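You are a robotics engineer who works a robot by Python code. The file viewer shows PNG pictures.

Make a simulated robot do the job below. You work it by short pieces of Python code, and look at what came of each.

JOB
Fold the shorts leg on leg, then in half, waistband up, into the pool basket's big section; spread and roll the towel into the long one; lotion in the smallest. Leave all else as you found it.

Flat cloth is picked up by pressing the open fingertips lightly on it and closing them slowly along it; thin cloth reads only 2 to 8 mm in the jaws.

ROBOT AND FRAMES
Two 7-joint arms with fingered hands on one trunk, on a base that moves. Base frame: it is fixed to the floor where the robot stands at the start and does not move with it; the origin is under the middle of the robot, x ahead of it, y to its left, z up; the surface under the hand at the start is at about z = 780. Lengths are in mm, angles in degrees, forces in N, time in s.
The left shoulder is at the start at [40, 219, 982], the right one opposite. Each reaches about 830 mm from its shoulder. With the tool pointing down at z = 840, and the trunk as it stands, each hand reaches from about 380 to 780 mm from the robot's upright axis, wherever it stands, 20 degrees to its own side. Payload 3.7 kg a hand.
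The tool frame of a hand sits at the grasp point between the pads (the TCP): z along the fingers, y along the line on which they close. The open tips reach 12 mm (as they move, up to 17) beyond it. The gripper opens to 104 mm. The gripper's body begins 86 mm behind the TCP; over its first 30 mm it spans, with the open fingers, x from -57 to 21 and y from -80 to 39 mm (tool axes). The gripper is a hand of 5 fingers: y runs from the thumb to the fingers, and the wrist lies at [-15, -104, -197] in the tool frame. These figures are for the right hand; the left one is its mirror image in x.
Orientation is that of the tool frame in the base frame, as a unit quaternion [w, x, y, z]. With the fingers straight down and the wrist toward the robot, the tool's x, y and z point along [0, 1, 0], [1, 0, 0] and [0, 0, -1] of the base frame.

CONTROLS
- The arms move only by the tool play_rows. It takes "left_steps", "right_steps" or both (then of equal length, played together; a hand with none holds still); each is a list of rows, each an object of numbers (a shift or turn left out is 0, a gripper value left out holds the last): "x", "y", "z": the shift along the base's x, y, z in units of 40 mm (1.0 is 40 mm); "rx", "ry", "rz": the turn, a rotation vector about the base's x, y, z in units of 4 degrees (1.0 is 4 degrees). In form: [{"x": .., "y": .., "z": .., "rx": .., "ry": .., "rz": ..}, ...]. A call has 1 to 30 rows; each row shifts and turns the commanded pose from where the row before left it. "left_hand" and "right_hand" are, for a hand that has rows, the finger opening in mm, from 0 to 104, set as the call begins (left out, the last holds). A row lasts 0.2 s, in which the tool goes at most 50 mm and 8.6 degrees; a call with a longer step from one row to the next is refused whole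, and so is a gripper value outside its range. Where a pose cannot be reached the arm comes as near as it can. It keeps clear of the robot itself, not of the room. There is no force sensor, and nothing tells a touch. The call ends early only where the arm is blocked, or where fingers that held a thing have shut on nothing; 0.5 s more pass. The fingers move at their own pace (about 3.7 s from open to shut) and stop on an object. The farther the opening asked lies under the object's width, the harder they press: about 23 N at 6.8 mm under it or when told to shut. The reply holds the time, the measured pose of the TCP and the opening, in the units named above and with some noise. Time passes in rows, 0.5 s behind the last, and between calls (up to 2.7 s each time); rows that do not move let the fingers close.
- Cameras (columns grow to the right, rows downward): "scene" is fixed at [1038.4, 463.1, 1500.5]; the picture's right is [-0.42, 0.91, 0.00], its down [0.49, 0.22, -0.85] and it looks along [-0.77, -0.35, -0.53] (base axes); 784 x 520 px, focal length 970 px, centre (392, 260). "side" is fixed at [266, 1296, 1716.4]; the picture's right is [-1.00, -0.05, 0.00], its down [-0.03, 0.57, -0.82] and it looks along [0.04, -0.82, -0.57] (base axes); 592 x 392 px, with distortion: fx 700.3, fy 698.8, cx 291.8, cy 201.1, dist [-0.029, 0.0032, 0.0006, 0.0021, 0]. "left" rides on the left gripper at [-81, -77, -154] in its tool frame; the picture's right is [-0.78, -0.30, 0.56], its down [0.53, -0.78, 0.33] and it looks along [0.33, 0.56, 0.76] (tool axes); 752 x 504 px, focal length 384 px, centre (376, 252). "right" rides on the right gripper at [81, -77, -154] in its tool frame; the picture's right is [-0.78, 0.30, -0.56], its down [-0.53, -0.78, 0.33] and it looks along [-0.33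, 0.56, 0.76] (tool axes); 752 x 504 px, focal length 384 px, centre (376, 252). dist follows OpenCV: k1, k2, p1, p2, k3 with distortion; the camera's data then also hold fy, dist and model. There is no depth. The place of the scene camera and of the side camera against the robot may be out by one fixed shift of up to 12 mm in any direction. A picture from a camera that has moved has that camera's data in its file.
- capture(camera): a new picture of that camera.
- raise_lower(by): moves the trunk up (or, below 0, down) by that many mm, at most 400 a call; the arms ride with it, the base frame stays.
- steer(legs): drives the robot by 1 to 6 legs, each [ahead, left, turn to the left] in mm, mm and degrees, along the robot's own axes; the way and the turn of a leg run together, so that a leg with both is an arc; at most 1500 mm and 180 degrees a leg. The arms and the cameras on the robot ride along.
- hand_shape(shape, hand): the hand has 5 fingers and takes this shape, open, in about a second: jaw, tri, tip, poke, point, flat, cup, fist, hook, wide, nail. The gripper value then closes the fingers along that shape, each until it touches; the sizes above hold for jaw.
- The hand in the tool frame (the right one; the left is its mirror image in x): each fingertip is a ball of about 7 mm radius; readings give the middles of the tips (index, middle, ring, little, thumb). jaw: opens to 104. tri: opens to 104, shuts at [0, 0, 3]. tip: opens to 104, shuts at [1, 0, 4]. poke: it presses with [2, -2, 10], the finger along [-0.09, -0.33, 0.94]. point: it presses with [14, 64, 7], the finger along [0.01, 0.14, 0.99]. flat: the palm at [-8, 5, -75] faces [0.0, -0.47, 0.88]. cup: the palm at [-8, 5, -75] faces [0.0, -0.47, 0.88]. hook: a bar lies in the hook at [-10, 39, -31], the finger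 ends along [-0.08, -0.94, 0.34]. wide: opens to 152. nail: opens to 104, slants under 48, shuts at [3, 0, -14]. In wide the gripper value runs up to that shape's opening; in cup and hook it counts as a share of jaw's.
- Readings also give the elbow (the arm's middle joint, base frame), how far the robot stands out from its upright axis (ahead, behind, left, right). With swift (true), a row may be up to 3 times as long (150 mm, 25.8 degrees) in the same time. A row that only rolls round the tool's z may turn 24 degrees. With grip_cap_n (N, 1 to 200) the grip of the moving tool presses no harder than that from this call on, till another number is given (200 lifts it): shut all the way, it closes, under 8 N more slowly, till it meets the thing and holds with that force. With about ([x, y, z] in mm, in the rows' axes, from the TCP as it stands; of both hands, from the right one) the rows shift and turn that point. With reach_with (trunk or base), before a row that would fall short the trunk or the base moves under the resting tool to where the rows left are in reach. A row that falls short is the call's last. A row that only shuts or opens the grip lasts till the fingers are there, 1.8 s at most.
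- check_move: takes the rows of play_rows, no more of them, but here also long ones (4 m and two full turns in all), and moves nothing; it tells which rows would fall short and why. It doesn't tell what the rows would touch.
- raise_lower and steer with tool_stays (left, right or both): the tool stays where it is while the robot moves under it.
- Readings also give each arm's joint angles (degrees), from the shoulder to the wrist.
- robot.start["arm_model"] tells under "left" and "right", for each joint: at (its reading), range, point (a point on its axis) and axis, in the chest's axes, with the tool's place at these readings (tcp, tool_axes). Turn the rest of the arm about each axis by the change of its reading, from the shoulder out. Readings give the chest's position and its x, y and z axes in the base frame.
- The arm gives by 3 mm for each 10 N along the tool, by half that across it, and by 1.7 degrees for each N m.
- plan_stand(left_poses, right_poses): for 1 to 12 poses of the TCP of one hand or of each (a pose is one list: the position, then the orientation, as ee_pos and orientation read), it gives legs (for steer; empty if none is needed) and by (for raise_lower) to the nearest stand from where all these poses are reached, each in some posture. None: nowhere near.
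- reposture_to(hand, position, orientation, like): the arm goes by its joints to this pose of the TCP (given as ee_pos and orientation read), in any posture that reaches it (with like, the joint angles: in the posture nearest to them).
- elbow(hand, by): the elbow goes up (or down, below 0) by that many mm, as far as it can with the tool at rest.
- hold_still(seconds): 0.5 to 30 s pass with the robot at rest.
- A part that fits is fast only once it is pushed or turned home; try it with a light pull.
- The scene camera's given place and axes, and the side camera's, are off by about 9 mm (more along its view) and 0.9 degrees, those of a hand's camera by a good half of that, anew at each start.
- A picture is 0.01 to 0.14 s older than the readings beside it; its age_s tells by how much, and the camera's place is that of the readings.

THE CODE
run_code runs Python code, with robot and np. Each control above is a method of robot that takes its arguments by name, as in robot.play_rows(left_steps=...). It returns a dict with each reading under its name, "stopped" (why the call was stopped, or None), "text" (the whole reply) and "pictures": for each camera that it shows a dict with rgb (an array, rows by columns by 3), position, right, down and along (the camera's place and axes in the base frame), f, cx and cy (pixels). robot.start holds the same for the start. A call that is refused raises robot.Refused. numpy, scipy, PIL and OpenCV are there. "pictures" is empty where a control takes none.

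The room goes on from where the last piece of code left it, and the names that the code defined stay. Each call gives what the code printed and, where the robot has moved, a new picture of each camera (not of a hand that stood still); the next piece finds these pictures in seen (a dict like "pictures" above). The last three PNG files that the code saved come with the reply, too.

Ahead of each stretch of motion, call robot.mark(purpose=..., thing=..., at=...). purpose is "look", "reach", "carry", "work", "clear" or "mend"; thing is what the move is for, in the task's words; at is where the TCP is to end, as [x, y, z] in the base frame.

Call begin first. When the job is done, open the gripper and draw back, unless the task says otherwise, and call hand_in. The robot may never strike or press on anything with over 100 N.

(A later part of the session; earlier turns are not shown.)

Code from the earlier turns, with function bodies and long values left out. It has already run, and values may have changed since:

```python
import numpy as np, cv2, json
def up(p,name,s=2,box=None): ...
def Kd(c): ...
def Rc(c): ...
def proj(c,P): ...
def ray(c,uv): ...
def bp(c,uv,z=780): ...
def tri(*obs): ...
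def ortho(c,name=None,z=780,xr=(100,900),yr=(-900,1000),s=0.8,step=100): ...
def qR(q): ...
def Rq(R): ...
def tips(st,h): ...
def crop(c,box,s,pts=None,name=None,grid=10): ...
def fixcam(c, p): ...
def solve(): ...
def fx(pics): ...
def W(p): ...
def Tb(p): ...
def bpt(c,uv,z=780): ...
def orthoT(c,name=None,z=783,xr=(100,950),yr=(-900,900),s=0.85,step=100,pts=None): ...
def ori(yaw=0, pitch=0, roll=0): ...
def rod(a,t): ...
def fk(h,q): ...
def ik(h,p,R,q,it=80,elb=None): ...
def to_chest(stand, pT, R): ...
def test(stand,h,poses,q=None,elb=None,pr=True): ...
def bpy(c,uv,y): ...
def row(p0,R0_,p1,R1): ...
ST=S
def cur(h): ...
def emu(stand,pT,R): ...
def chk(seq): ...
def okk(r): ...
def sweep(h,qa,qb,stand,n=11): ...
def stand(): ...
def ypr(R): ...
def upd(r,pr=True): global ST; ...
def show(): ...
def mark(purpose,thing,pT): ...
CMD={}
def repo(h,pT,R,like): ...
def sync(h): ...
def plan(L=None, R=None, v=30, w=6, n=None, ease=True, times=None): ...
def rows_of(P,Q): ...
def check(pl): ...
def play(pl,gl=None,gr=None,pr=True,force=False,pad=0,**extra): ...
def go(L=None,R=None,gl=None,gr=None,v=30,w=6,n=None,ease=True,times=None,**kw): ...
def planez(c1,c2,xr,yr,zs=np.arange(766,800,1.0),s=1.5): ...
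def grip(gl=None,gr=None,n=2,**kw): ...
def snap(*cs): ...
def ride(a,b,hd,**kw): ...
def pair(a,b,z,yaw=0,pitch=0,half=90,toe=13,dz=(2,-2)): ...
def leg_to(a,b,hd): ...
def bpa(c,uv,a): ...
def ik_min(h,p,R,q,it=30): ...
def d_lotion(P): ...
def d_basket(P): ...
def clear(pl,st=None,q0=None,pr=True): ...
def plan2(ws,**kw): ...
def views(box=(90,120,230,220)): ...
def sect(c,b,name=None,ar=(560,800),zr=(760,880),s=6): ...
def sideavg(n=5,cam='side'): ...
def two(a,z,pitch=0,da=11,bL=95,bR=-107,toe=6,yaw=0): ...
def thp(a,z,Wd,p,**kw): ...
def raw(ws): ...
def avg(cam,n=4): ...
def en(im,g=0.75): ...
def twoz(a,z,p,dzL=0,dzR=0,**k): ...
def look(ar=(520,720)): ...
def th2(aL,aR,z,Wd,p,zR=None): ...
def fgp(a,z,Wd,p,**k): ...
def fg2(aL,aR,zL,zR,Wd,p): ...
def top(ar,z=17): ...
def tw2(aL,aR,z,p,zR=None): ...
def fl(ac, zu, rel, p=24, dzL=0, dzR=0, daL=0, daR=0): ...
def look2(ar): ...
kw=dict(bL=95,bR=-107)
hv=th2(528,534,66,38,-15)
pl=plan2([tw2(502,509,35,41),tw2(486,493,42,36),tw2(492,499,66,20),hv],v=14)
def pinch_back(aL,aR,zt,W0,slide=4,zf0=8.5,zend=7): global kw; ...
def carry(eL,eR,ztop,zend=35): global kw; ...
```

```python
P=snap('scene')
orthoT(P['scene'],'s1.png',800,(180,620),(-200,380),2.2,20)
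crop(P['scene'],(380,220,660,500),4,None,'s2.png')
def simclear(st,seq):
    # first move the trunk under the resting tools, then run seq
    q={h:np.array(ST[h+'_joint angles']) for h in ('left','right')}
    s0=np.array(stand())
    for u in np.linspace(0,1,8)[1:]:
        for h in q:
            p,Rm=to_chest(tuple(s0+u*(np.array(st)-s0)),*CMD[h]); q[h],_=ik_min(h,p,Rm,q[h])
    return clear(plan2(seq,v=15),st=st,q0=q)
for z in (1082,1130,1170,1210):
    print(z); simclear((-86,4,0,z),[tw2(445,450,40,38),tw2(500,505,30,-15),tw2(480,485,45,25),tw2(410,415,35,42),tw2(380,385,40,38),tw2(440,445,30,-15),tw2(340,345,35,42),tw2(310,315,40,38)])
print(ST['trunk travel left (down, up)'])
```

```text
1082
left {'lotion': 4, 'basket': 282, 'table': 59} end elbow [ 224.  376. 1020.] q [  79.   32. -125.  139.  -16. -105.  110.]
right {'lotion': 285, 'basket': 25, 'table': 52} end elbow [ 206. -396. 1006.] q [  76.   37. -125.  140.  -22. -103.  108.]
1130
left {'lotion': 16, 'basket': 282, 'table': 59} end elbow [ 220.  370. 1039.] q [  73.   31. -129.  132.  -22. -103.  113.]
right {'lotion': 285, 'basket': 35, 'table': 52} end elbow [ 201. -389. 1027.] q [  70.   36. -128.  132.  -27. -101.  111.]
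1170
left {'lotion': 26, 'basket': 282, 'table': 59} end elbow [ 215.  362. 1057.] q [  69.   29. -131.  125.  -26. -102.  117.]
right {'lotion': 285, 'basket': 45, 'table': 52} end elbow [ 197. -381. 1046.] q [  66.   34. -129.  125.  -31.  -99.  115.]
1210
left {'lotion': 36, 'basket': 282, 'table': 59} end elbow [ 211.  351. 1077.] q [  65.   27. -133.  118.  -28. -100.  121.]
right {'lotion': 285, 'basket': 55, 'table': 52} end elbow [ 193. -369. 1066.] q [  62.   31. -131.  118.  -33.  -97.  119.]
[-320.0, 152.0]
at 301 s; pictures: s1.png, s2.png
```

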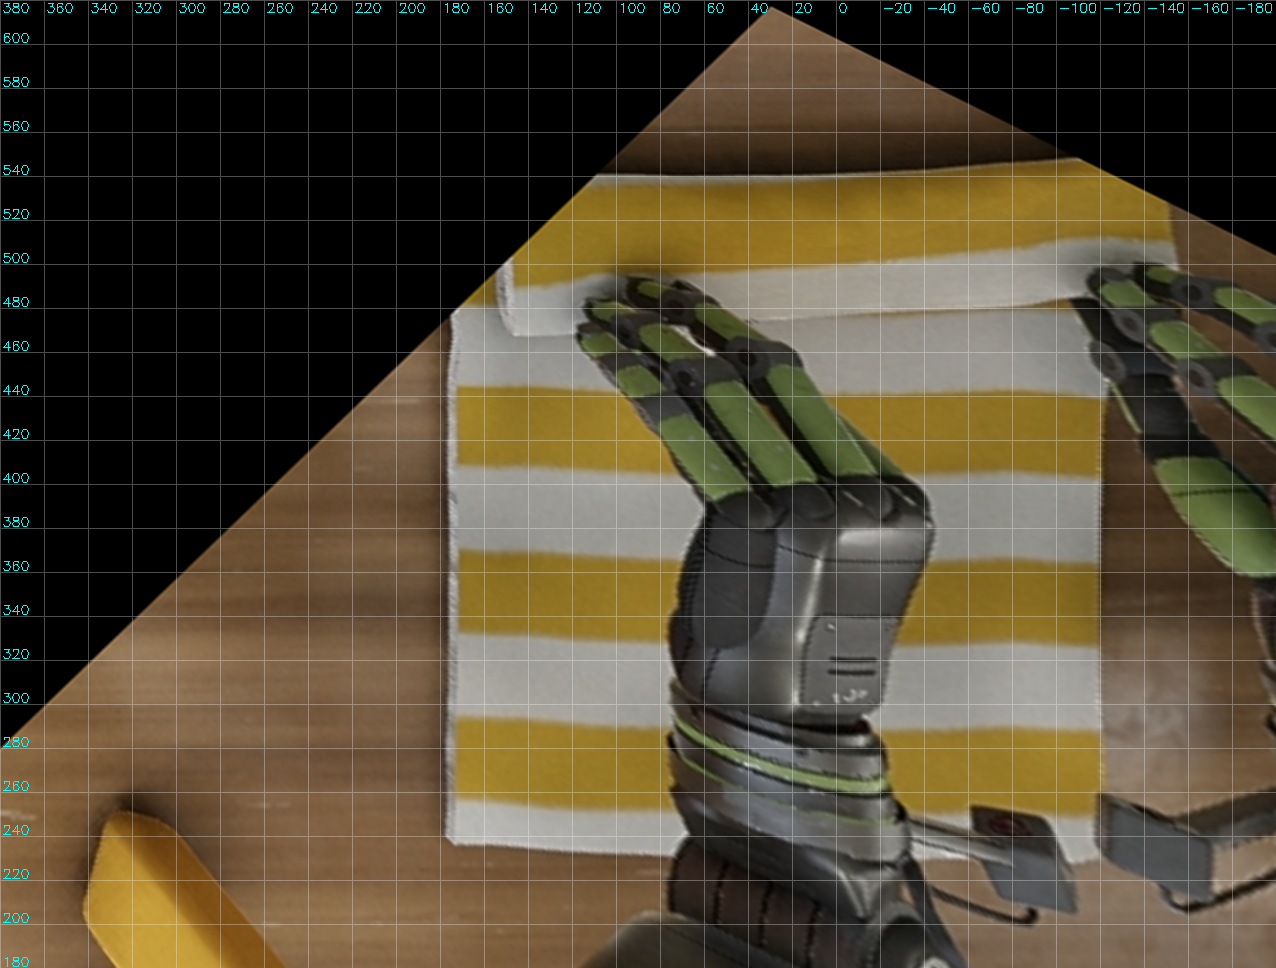

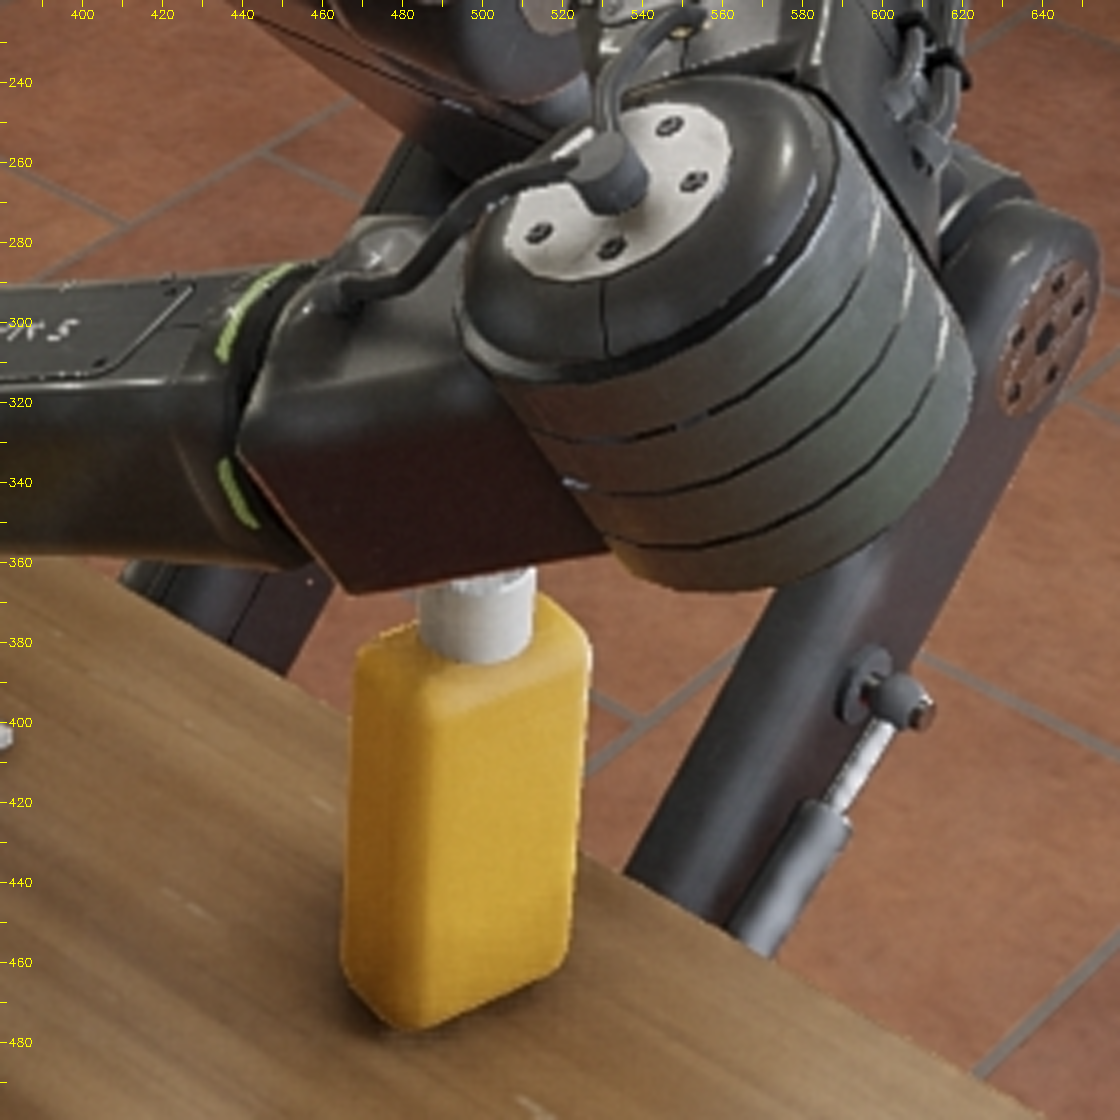

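```python
mark('clear','towel: raise the trunk so the arms clear lotion and basket',CMD['right'][0])
r=upd(robot.raise_lower(by=125,tool_stays='both'))
print(r.get('stopped'))
for h in ('left','right'): print(h,(Tb(ST[h+'_ee_pos'])-CMD[h][0]).round(1))
sync('left');sync('right')
clear(plan2([tw2(470,477,35,42)]))
```

```text
left T [482.4  96.2 819.6] ypr [-4.3 41.6  4.1] grip 0.0 q [  66.   26. -118.   92.  -27.  -73.  120.] elb [ 217.  347. 1079.]
right T [ 478.  -108.4  811.6] ypr [ 4.7 41.8 -3.9] grip 0.0 q [  63.   30. -117.   92.  -31.  -71.  120.] elb [ 202. -358. 1071.]
t 303.3 stand (np.float64(-86.1), np.float64(4.3), -0.3, 1206.7)
None
left [-0.6 -0.3 -0.4]
right [-1.   0.1 -0.9]
left {'lotion': 37, 'basket': 281, 'table': 59} end elbow [ 217.  347. 1079.] q [  66.   27. -119.   92.  -27.  -73.  121.]
right {'lotion': 298, 'basket': 56, 'table': 51} end elbow [ 203. -357. 1070.] q [  63.   29. -117.   91.  -30.  -71.  120.]
at 303 s; pictures: scene, side
```

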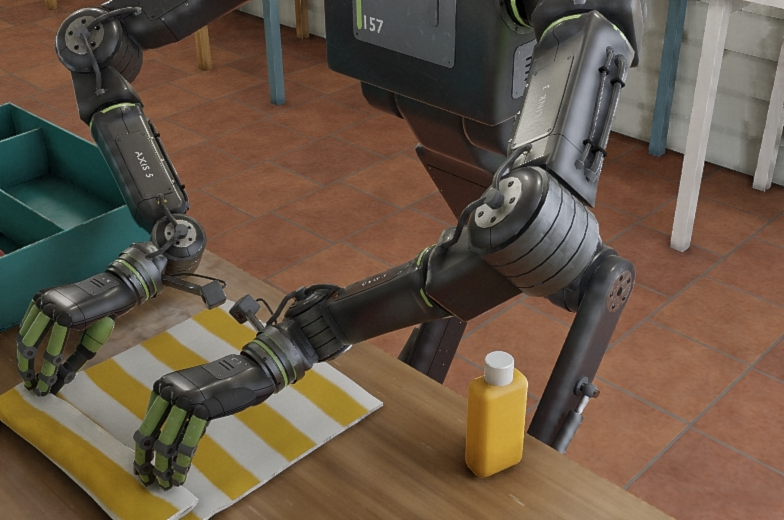

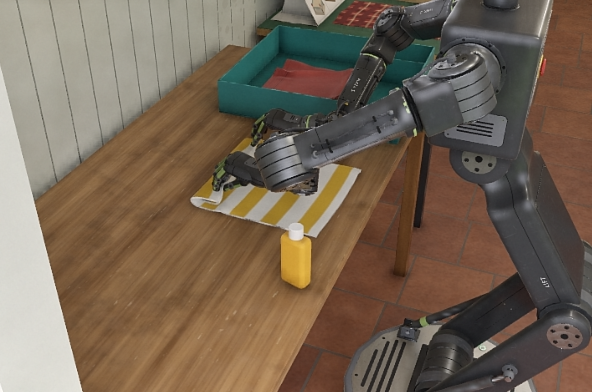

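```python
def clr(pl,lim=18):
    import io,contextlib,re
    b=io.StringIO()
    with contextlib.redirect_stdout(b): clear(pl)
    t=b.getvalue(); v=[int(x) for x in re.findall(r"': (-?\d+)",t)]
    print('clear',v)
    if min(v)<lim: print(t); raise RuntimeError('too close')
def release_hover(aL,aR,zh=66,Wo=21,back=0):
    global kw
    sL,sR=CMD['left'][0][0]-11,CMD['right'][0][0]; z0=CMD['right'][0][2]-777.5
    mark('clear','towel: slide the thumbs out',tw2(sL-28,sR-28,z0+7,36)[1][0])
    n=int(np.ceil(Wo/5.6))
    play(raw([tw2(sL+back*min(1,k/3),sR+back*min(1,k/3),z0,42) for k in range(1,n+2)]),Wo,Wo,pr=False)
    kw=dict(bL=95,bR=-107)
    hv=th2(aL,aR,zh,Wo+8,-15)
    pl=plan2([tw2(sL-14,sR-14,z0+1,41),tw2(sL-28,sR-28,z0+8,36),tw2(sL-22,sR-22,zh,20),hv],v=14)
    clr(pl); play(pl)
release_hover(506,516)
c,cl,cr=top((400,580),20)
```

```text
clear [37, 281, 58, 292, 56, 51]
left meas-cmd [0.9 0.  1.4] tips z [842.5 841.5 845.5 855.6 852.5]
right meas-cmd [ 0.9 -0.4  0.7] tips z [834.  833.3 837.1 847.5 844.8]
left T [540.4  95.  850.5] ypr [ -5.7 -14.8  -1.7] grip 22.2 q [  84.   15. -109.   55.   83.  -51.   42.] elb [ 264.  283. 1169.]
right T [ 539.5 -107.4  842.3] ypr [  5.9 -14.9   1.6] grip 22.6 q [  83.   16. -109.   55.   83.  -50.   39.] elb [ 260. -287. 1165.]
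t 308.3 stand (np.float64(-86.1), np.float64(4.3), -0.3, 1207.9)
[ 498.   23. 1024.] [ 499.  -39. 1006.]
at 308 s; pictures: scene, right, left, side, s1.png, s3.png
```

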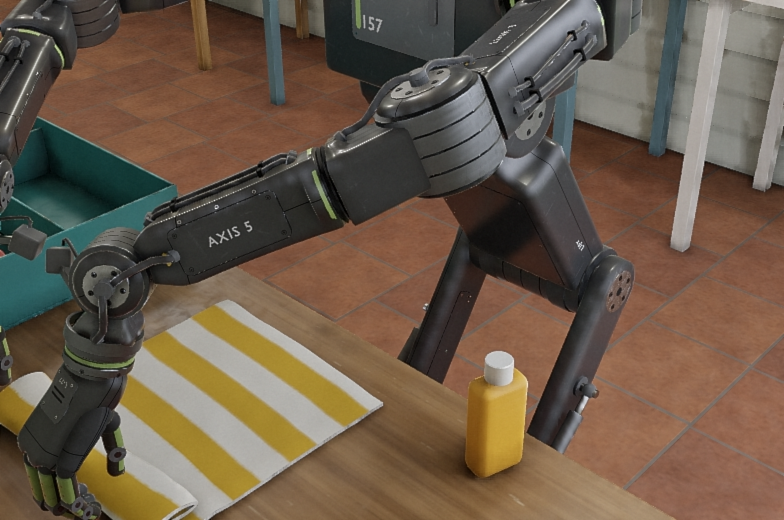

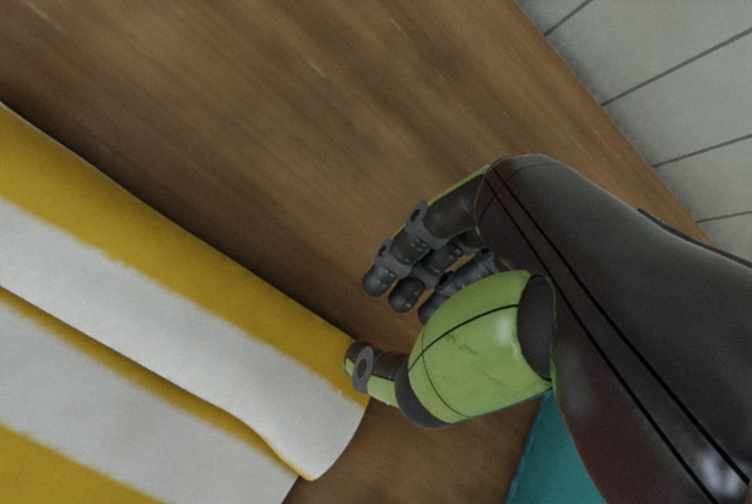

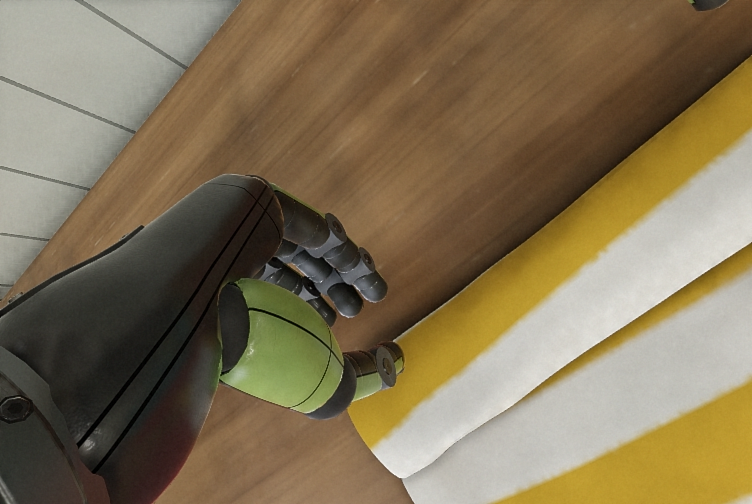

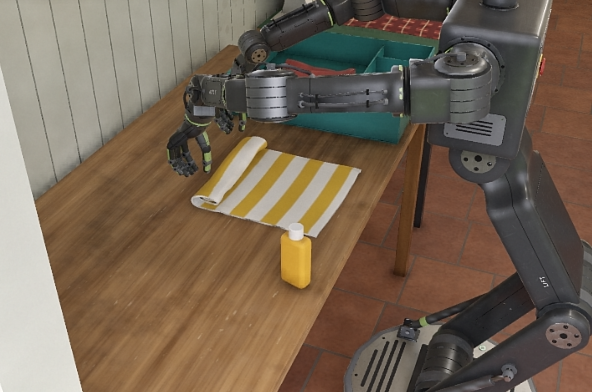

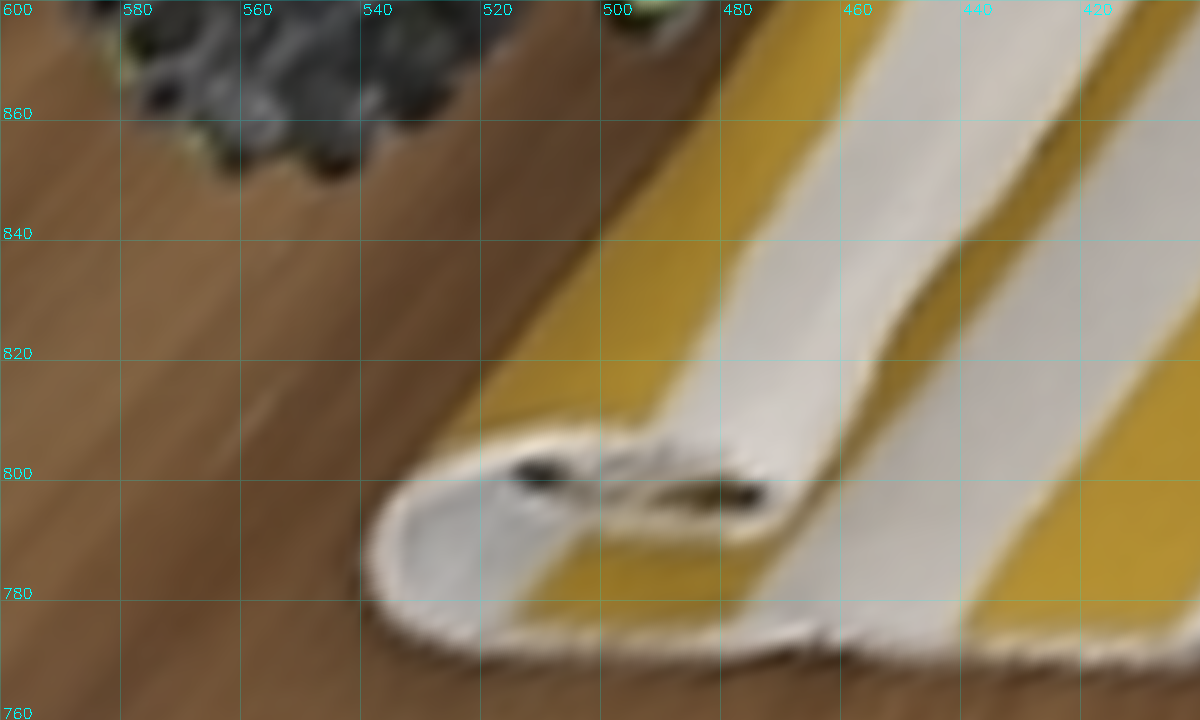

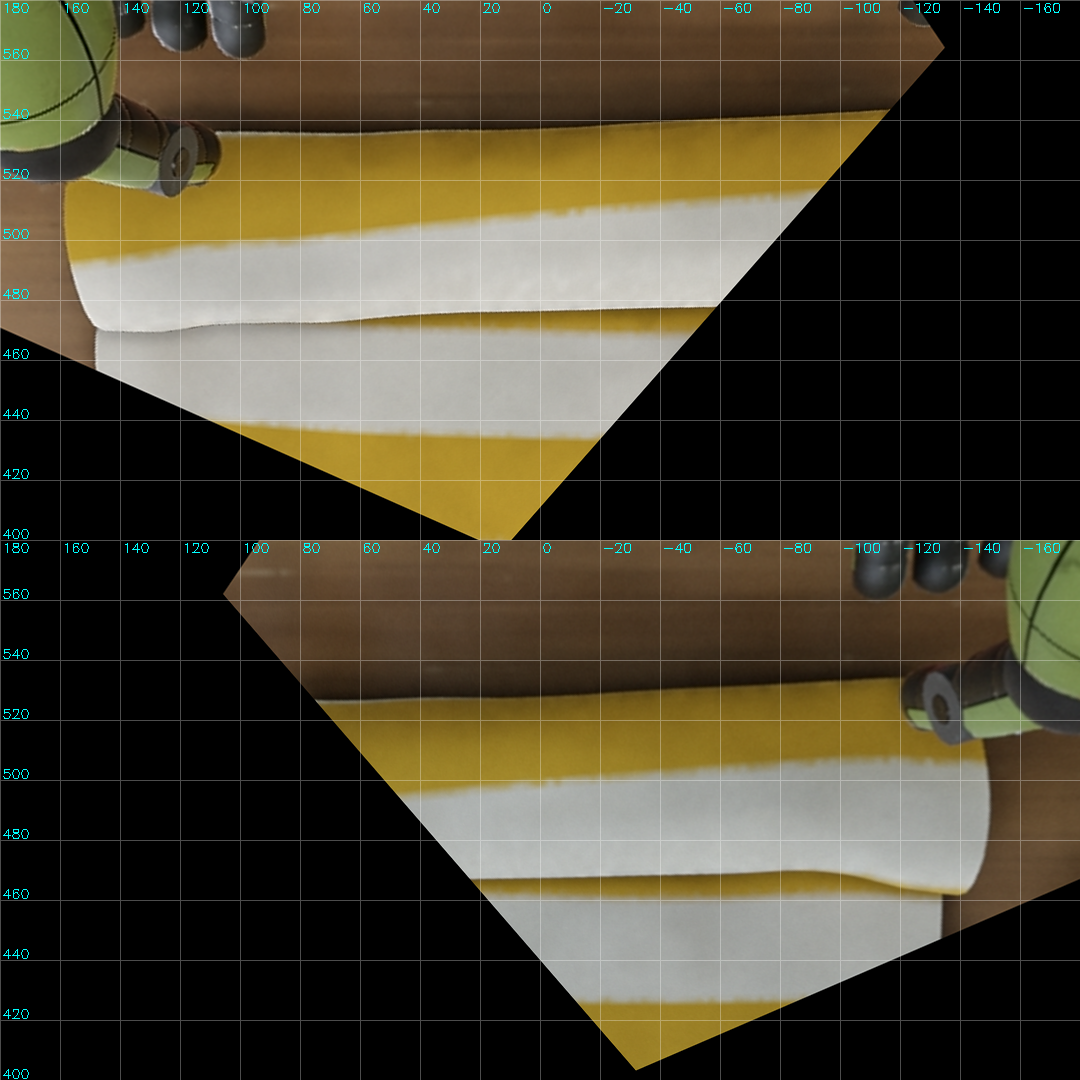

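```python
pinch_back(494,504,22,31,slide=3)
c,cl,cr=look((400,600))
```

```text
left meas-cmd [ 0.2 -0.1  0.8] tips z [816.6 816.4 820.3 833.1 813.7]
right meas-cmd [0.1 0.3 1.3] tips z [809.2 808.9 813.2 826.3 806.5]
left T [514.9  94.9 819.4] ypr [-6.1 13.   1.2] grip 0.0 q [  80.   24. -117.   85.   19.  -48.   98.] elb [ 245.  337. 1147.]
right T [ 513.7 -106.7  812.4] ypr [ 5.6 12.9 -1.6] grip 0.0 q [  78.   27. -116.   85.   18.  -47.   97.] elb [ 236. -343. 1139.]
t 313.8 stand (np.float64(-86.2), np.float64(4.3), -0.3, 1207.7)
at 314 s; pictures: scene, right, left, side, s1.png, s2.png
```

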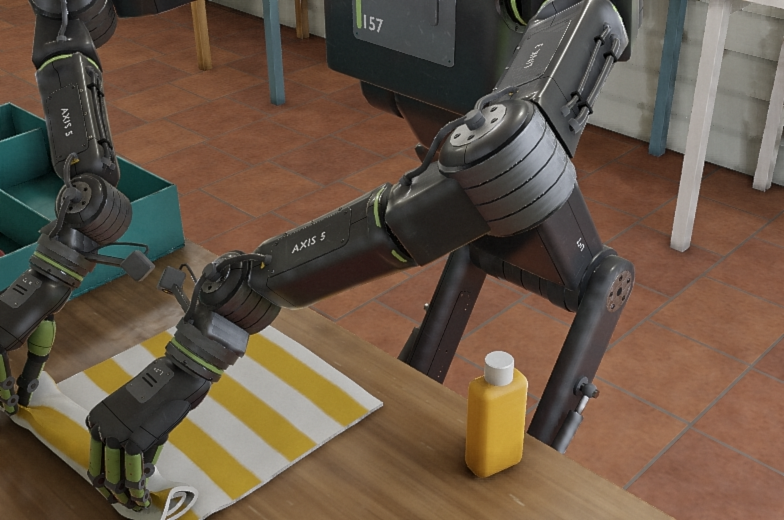

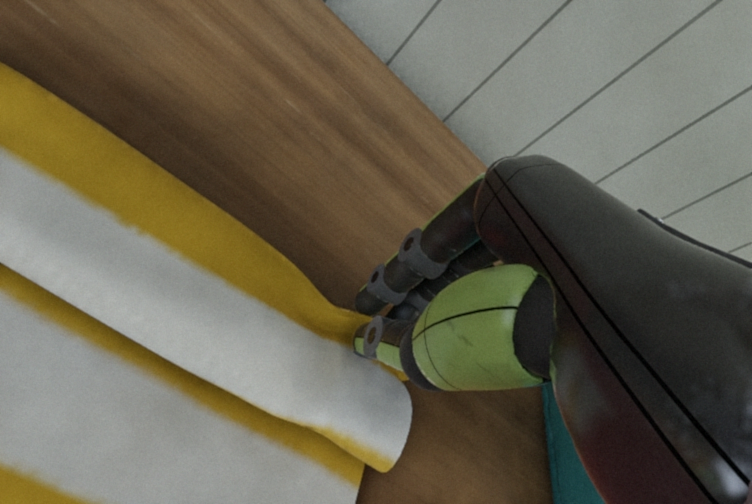

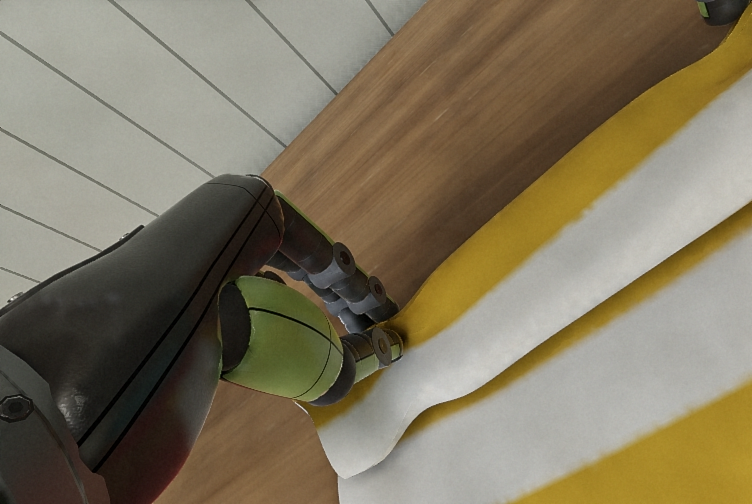

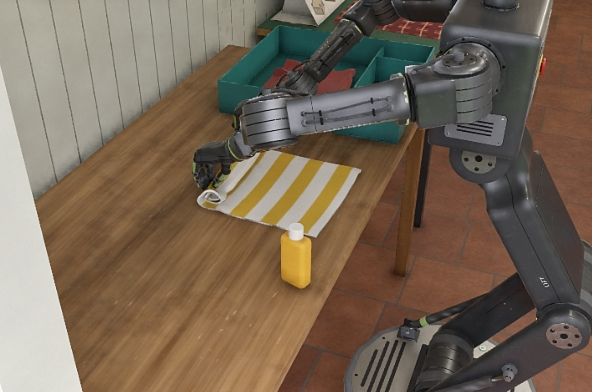

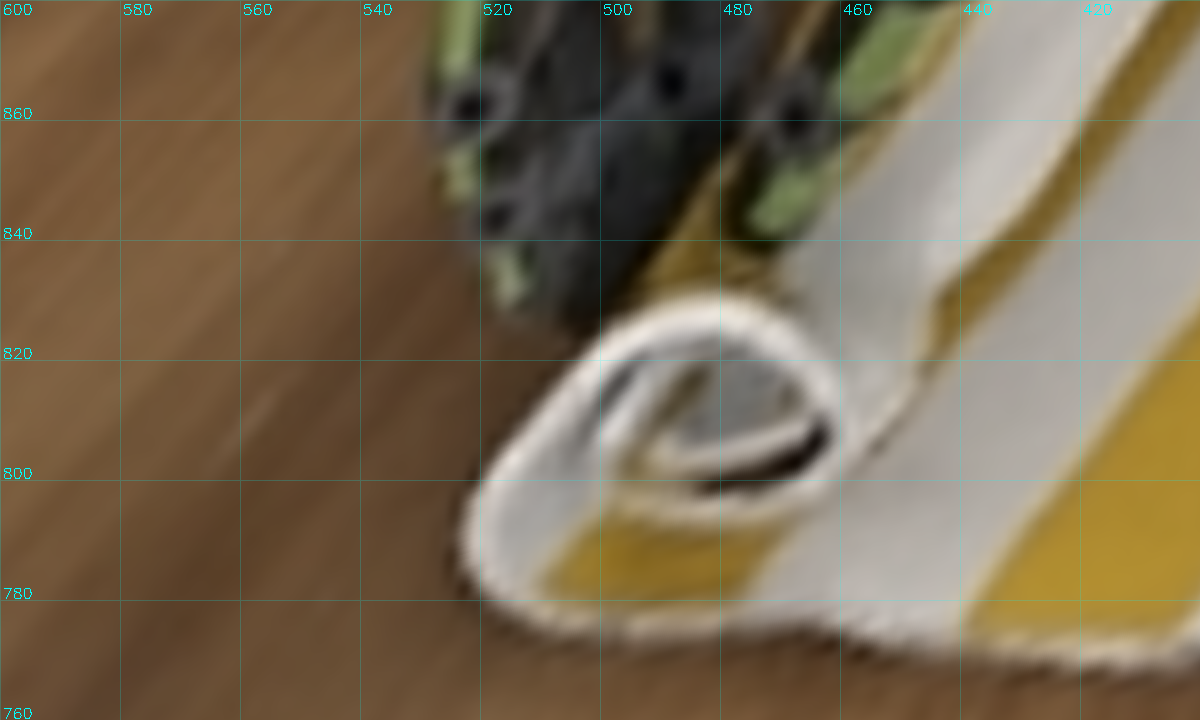

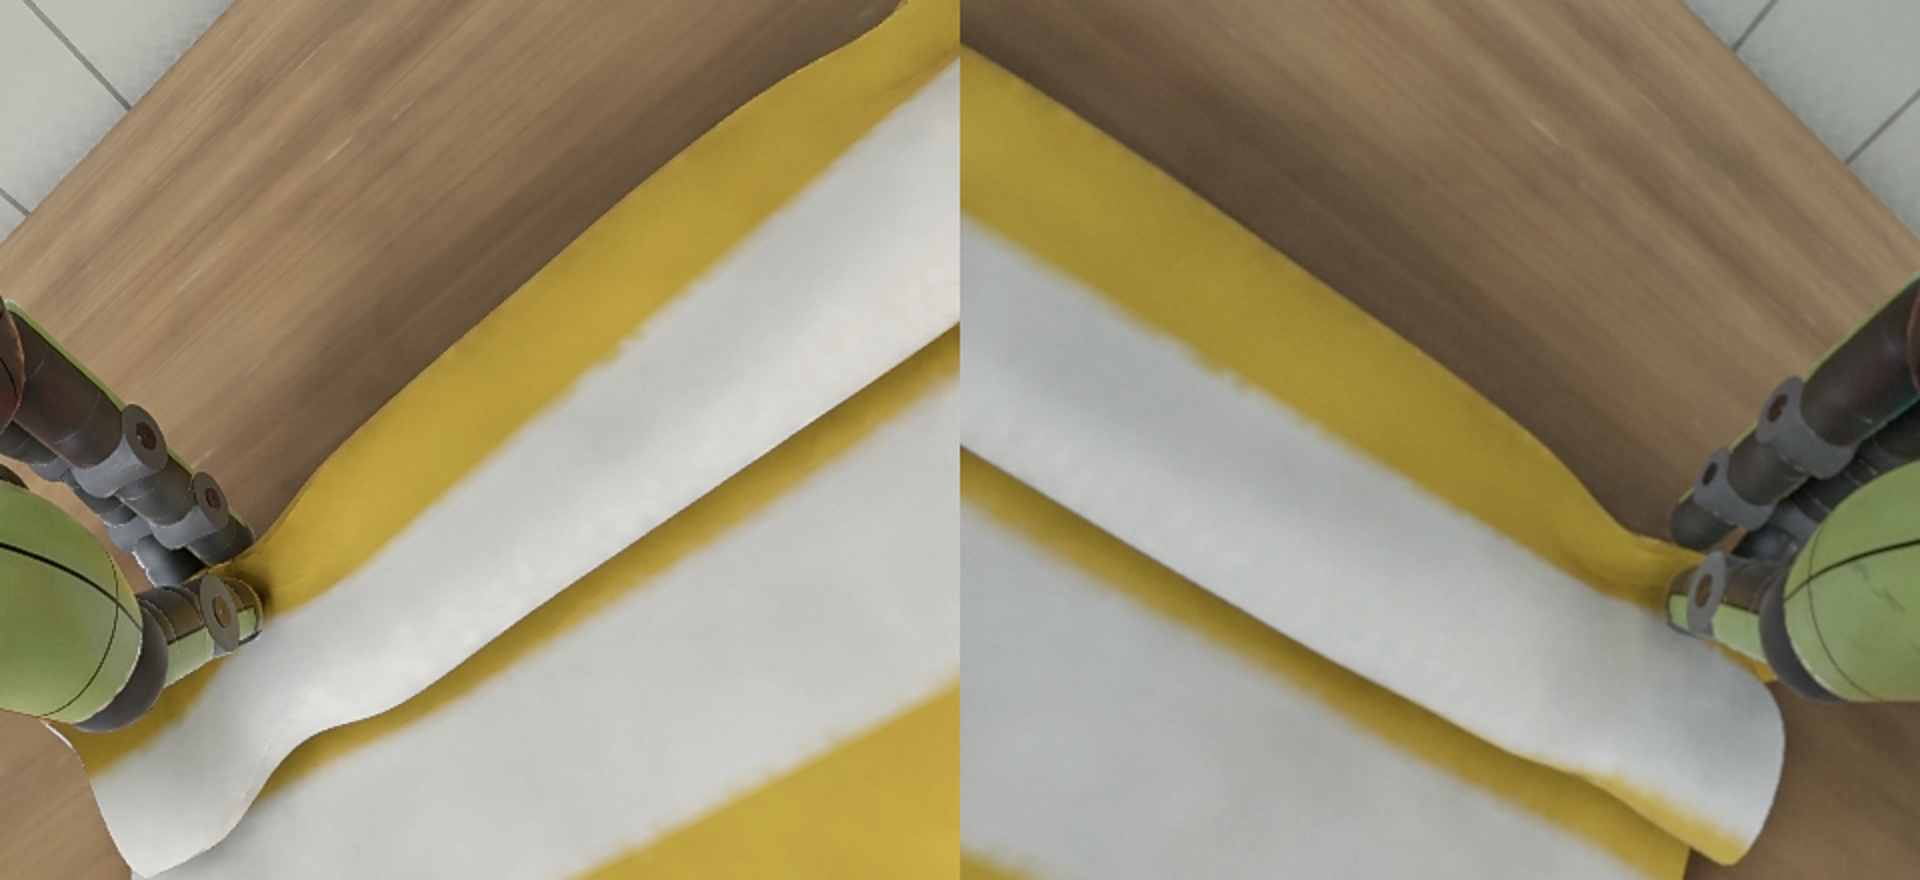

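```python
print(np.array(ST['left_fingertips']).round(1)); print(np.array(ST['right_fingertips']).round(1))
crop(cr,(280,240,460,420),6,None,'s1.png')
P=snap('scene'); crop(P['scene'],(0,330,220,520),6,None,'s2.png')
crop(cl,(620,0,752,130),7,None,'s3.png')
```

```text
[[ -6.7   2.7   3.3]
 [  8.8   2.    3.7]
 [ 27.3   0.8  -0.1]
 [ 42.    1.1 -12.9]
 [ -1.1 -12.3   3. ]]
[[  4.5   6.9   4.7]
 [-12.4   3.5   4.8]
 [-28.2   0.    0. ]
 [-43.4   1.3 -12.7]
 [ -1.3  -8.6   4.1]]
at 314 s; pictures: s1.png, s2.png, s3.png
```

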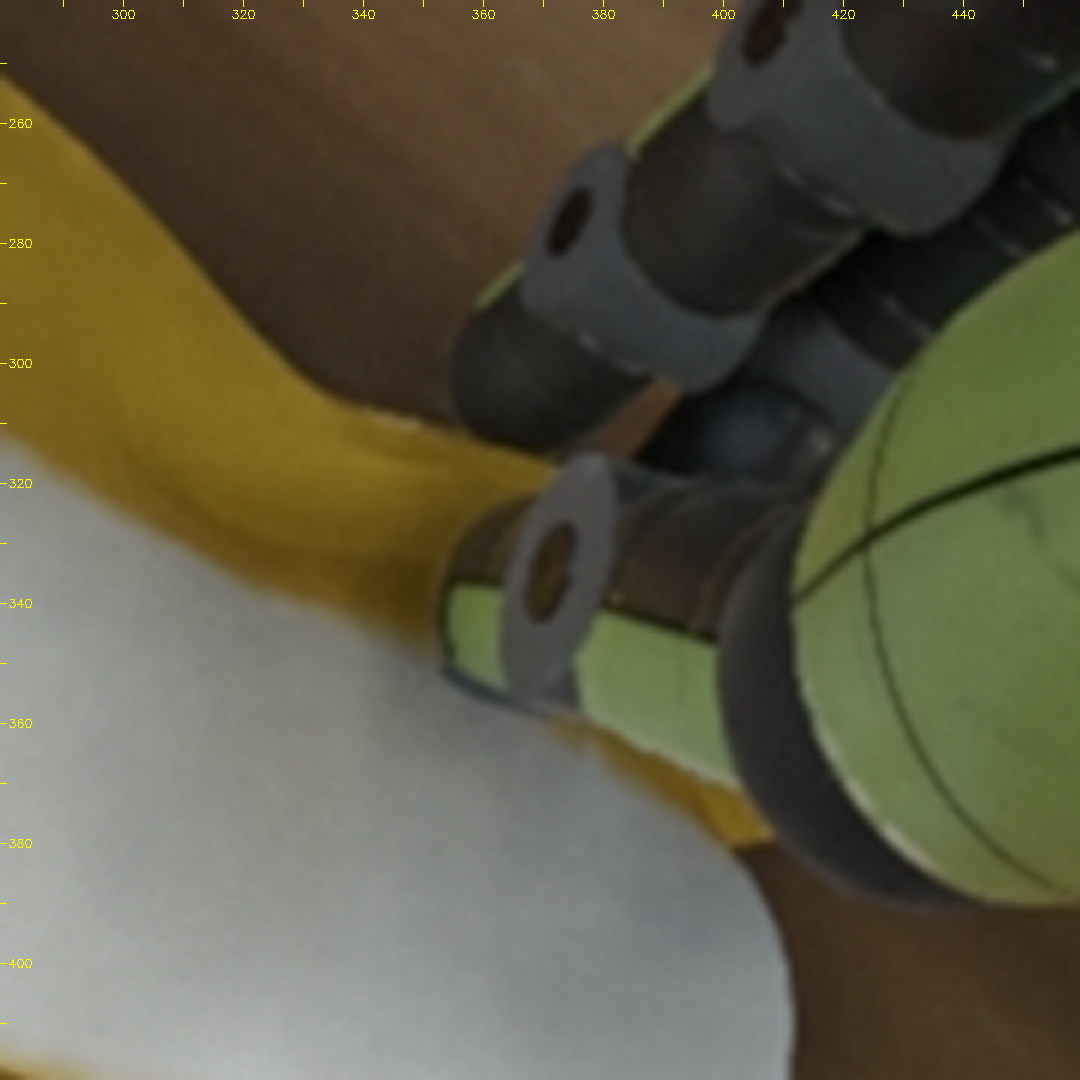

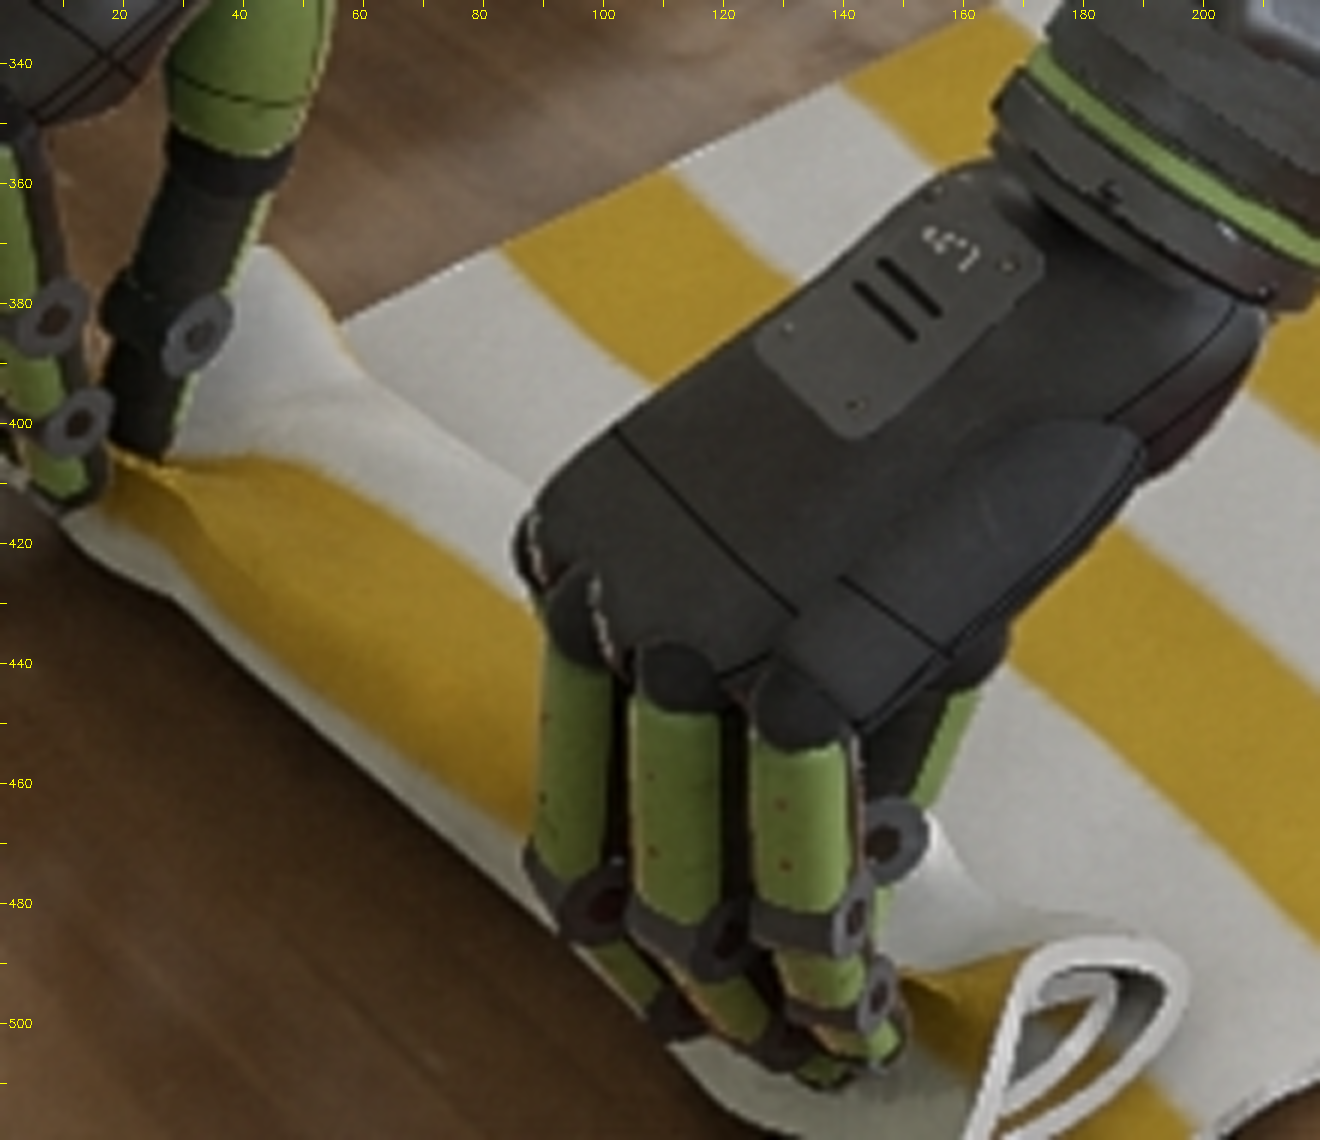

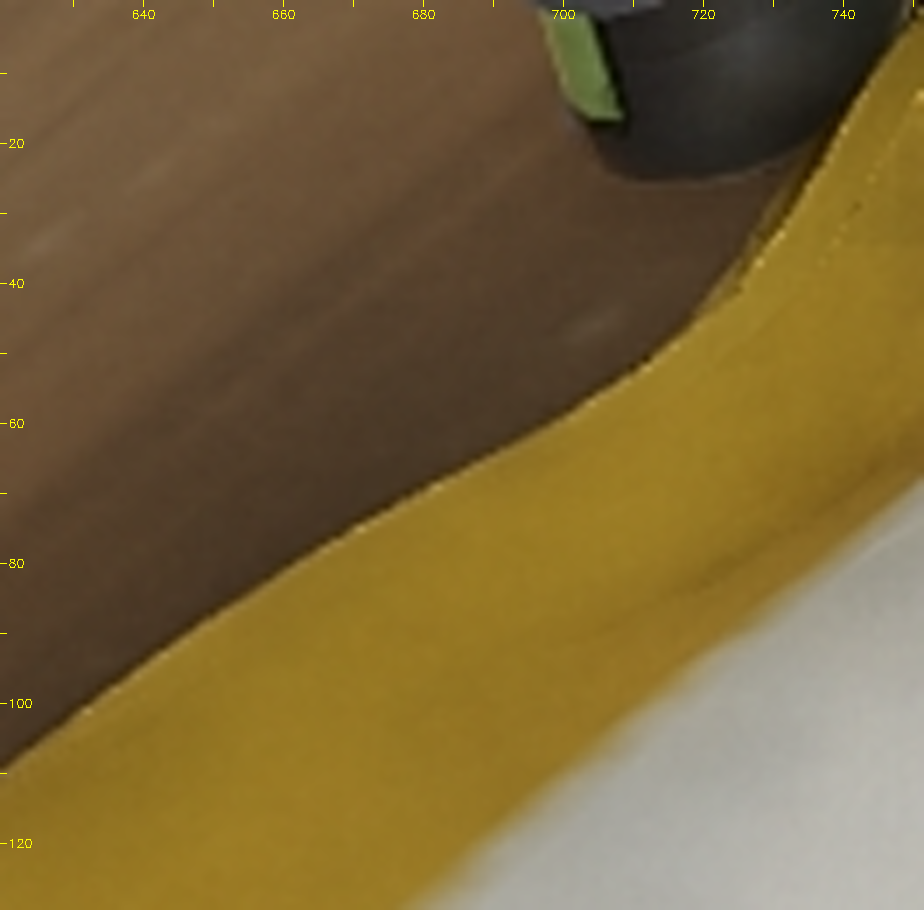

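```python
def carry(eL,eR,ztop,zend=35):
    global kw
    kw=dict(bL=96,bR=-108)
    sL,sR=CMD['left'][0][0]-11,CMD['right'][0][0]; z0=CMD['right'][0][2]-777.5
    ws=[]
    for u,z,p in [(0.12,z0+0.65*(ztop-z0),19),(0.33,ztop,27),(0.6,ztop-1,35),(0.83,zend+0.6*(ztop-zend),40),(1,zend,42)]:
        ws.append(tw2(sL+u*(eL-sL),sR+u*(eR-sR),z,p))
    mark('work','towel: roll it a turn further',ws[-1][1][0])
    pl=plan2(ws,v=10);clr(pl);play(pl)
carry(412,415,53,36)
c,cl,cr=look((360,560))
```

```text
clear [29, 281, 60, 286, 52, 53]
left meas-cmd [ 0.5 -0.1  0.6] tips z [819.8 819.7 824.  834.7 812. ]
right meas-cmd [0.4 0.4 2. ] tips z [815.8 816.3 817.6 829.  807.4]
left T [423.5  95.9 821.6] ypr [-4.6 41.9  3.9] grip 0.0 q [  65.   28. -123.  102.  -29.  -83.  120.] elb [ 210.  358. 1076.]
right T [ 415.4 -107.6  815.5] ypr [ 4.2 41.9 -4.2] grip 0.0 q [  61.   32. -120.  103.  -33.  -82.  118.] elb [ 191. -370. 1066.]
t 317.4 stand (np.float64(-86.1), np.float64(4.3), -0.3, 1207.7)
at 317 s; pictures: scene, right, left, side, s1.png, s2.png
```

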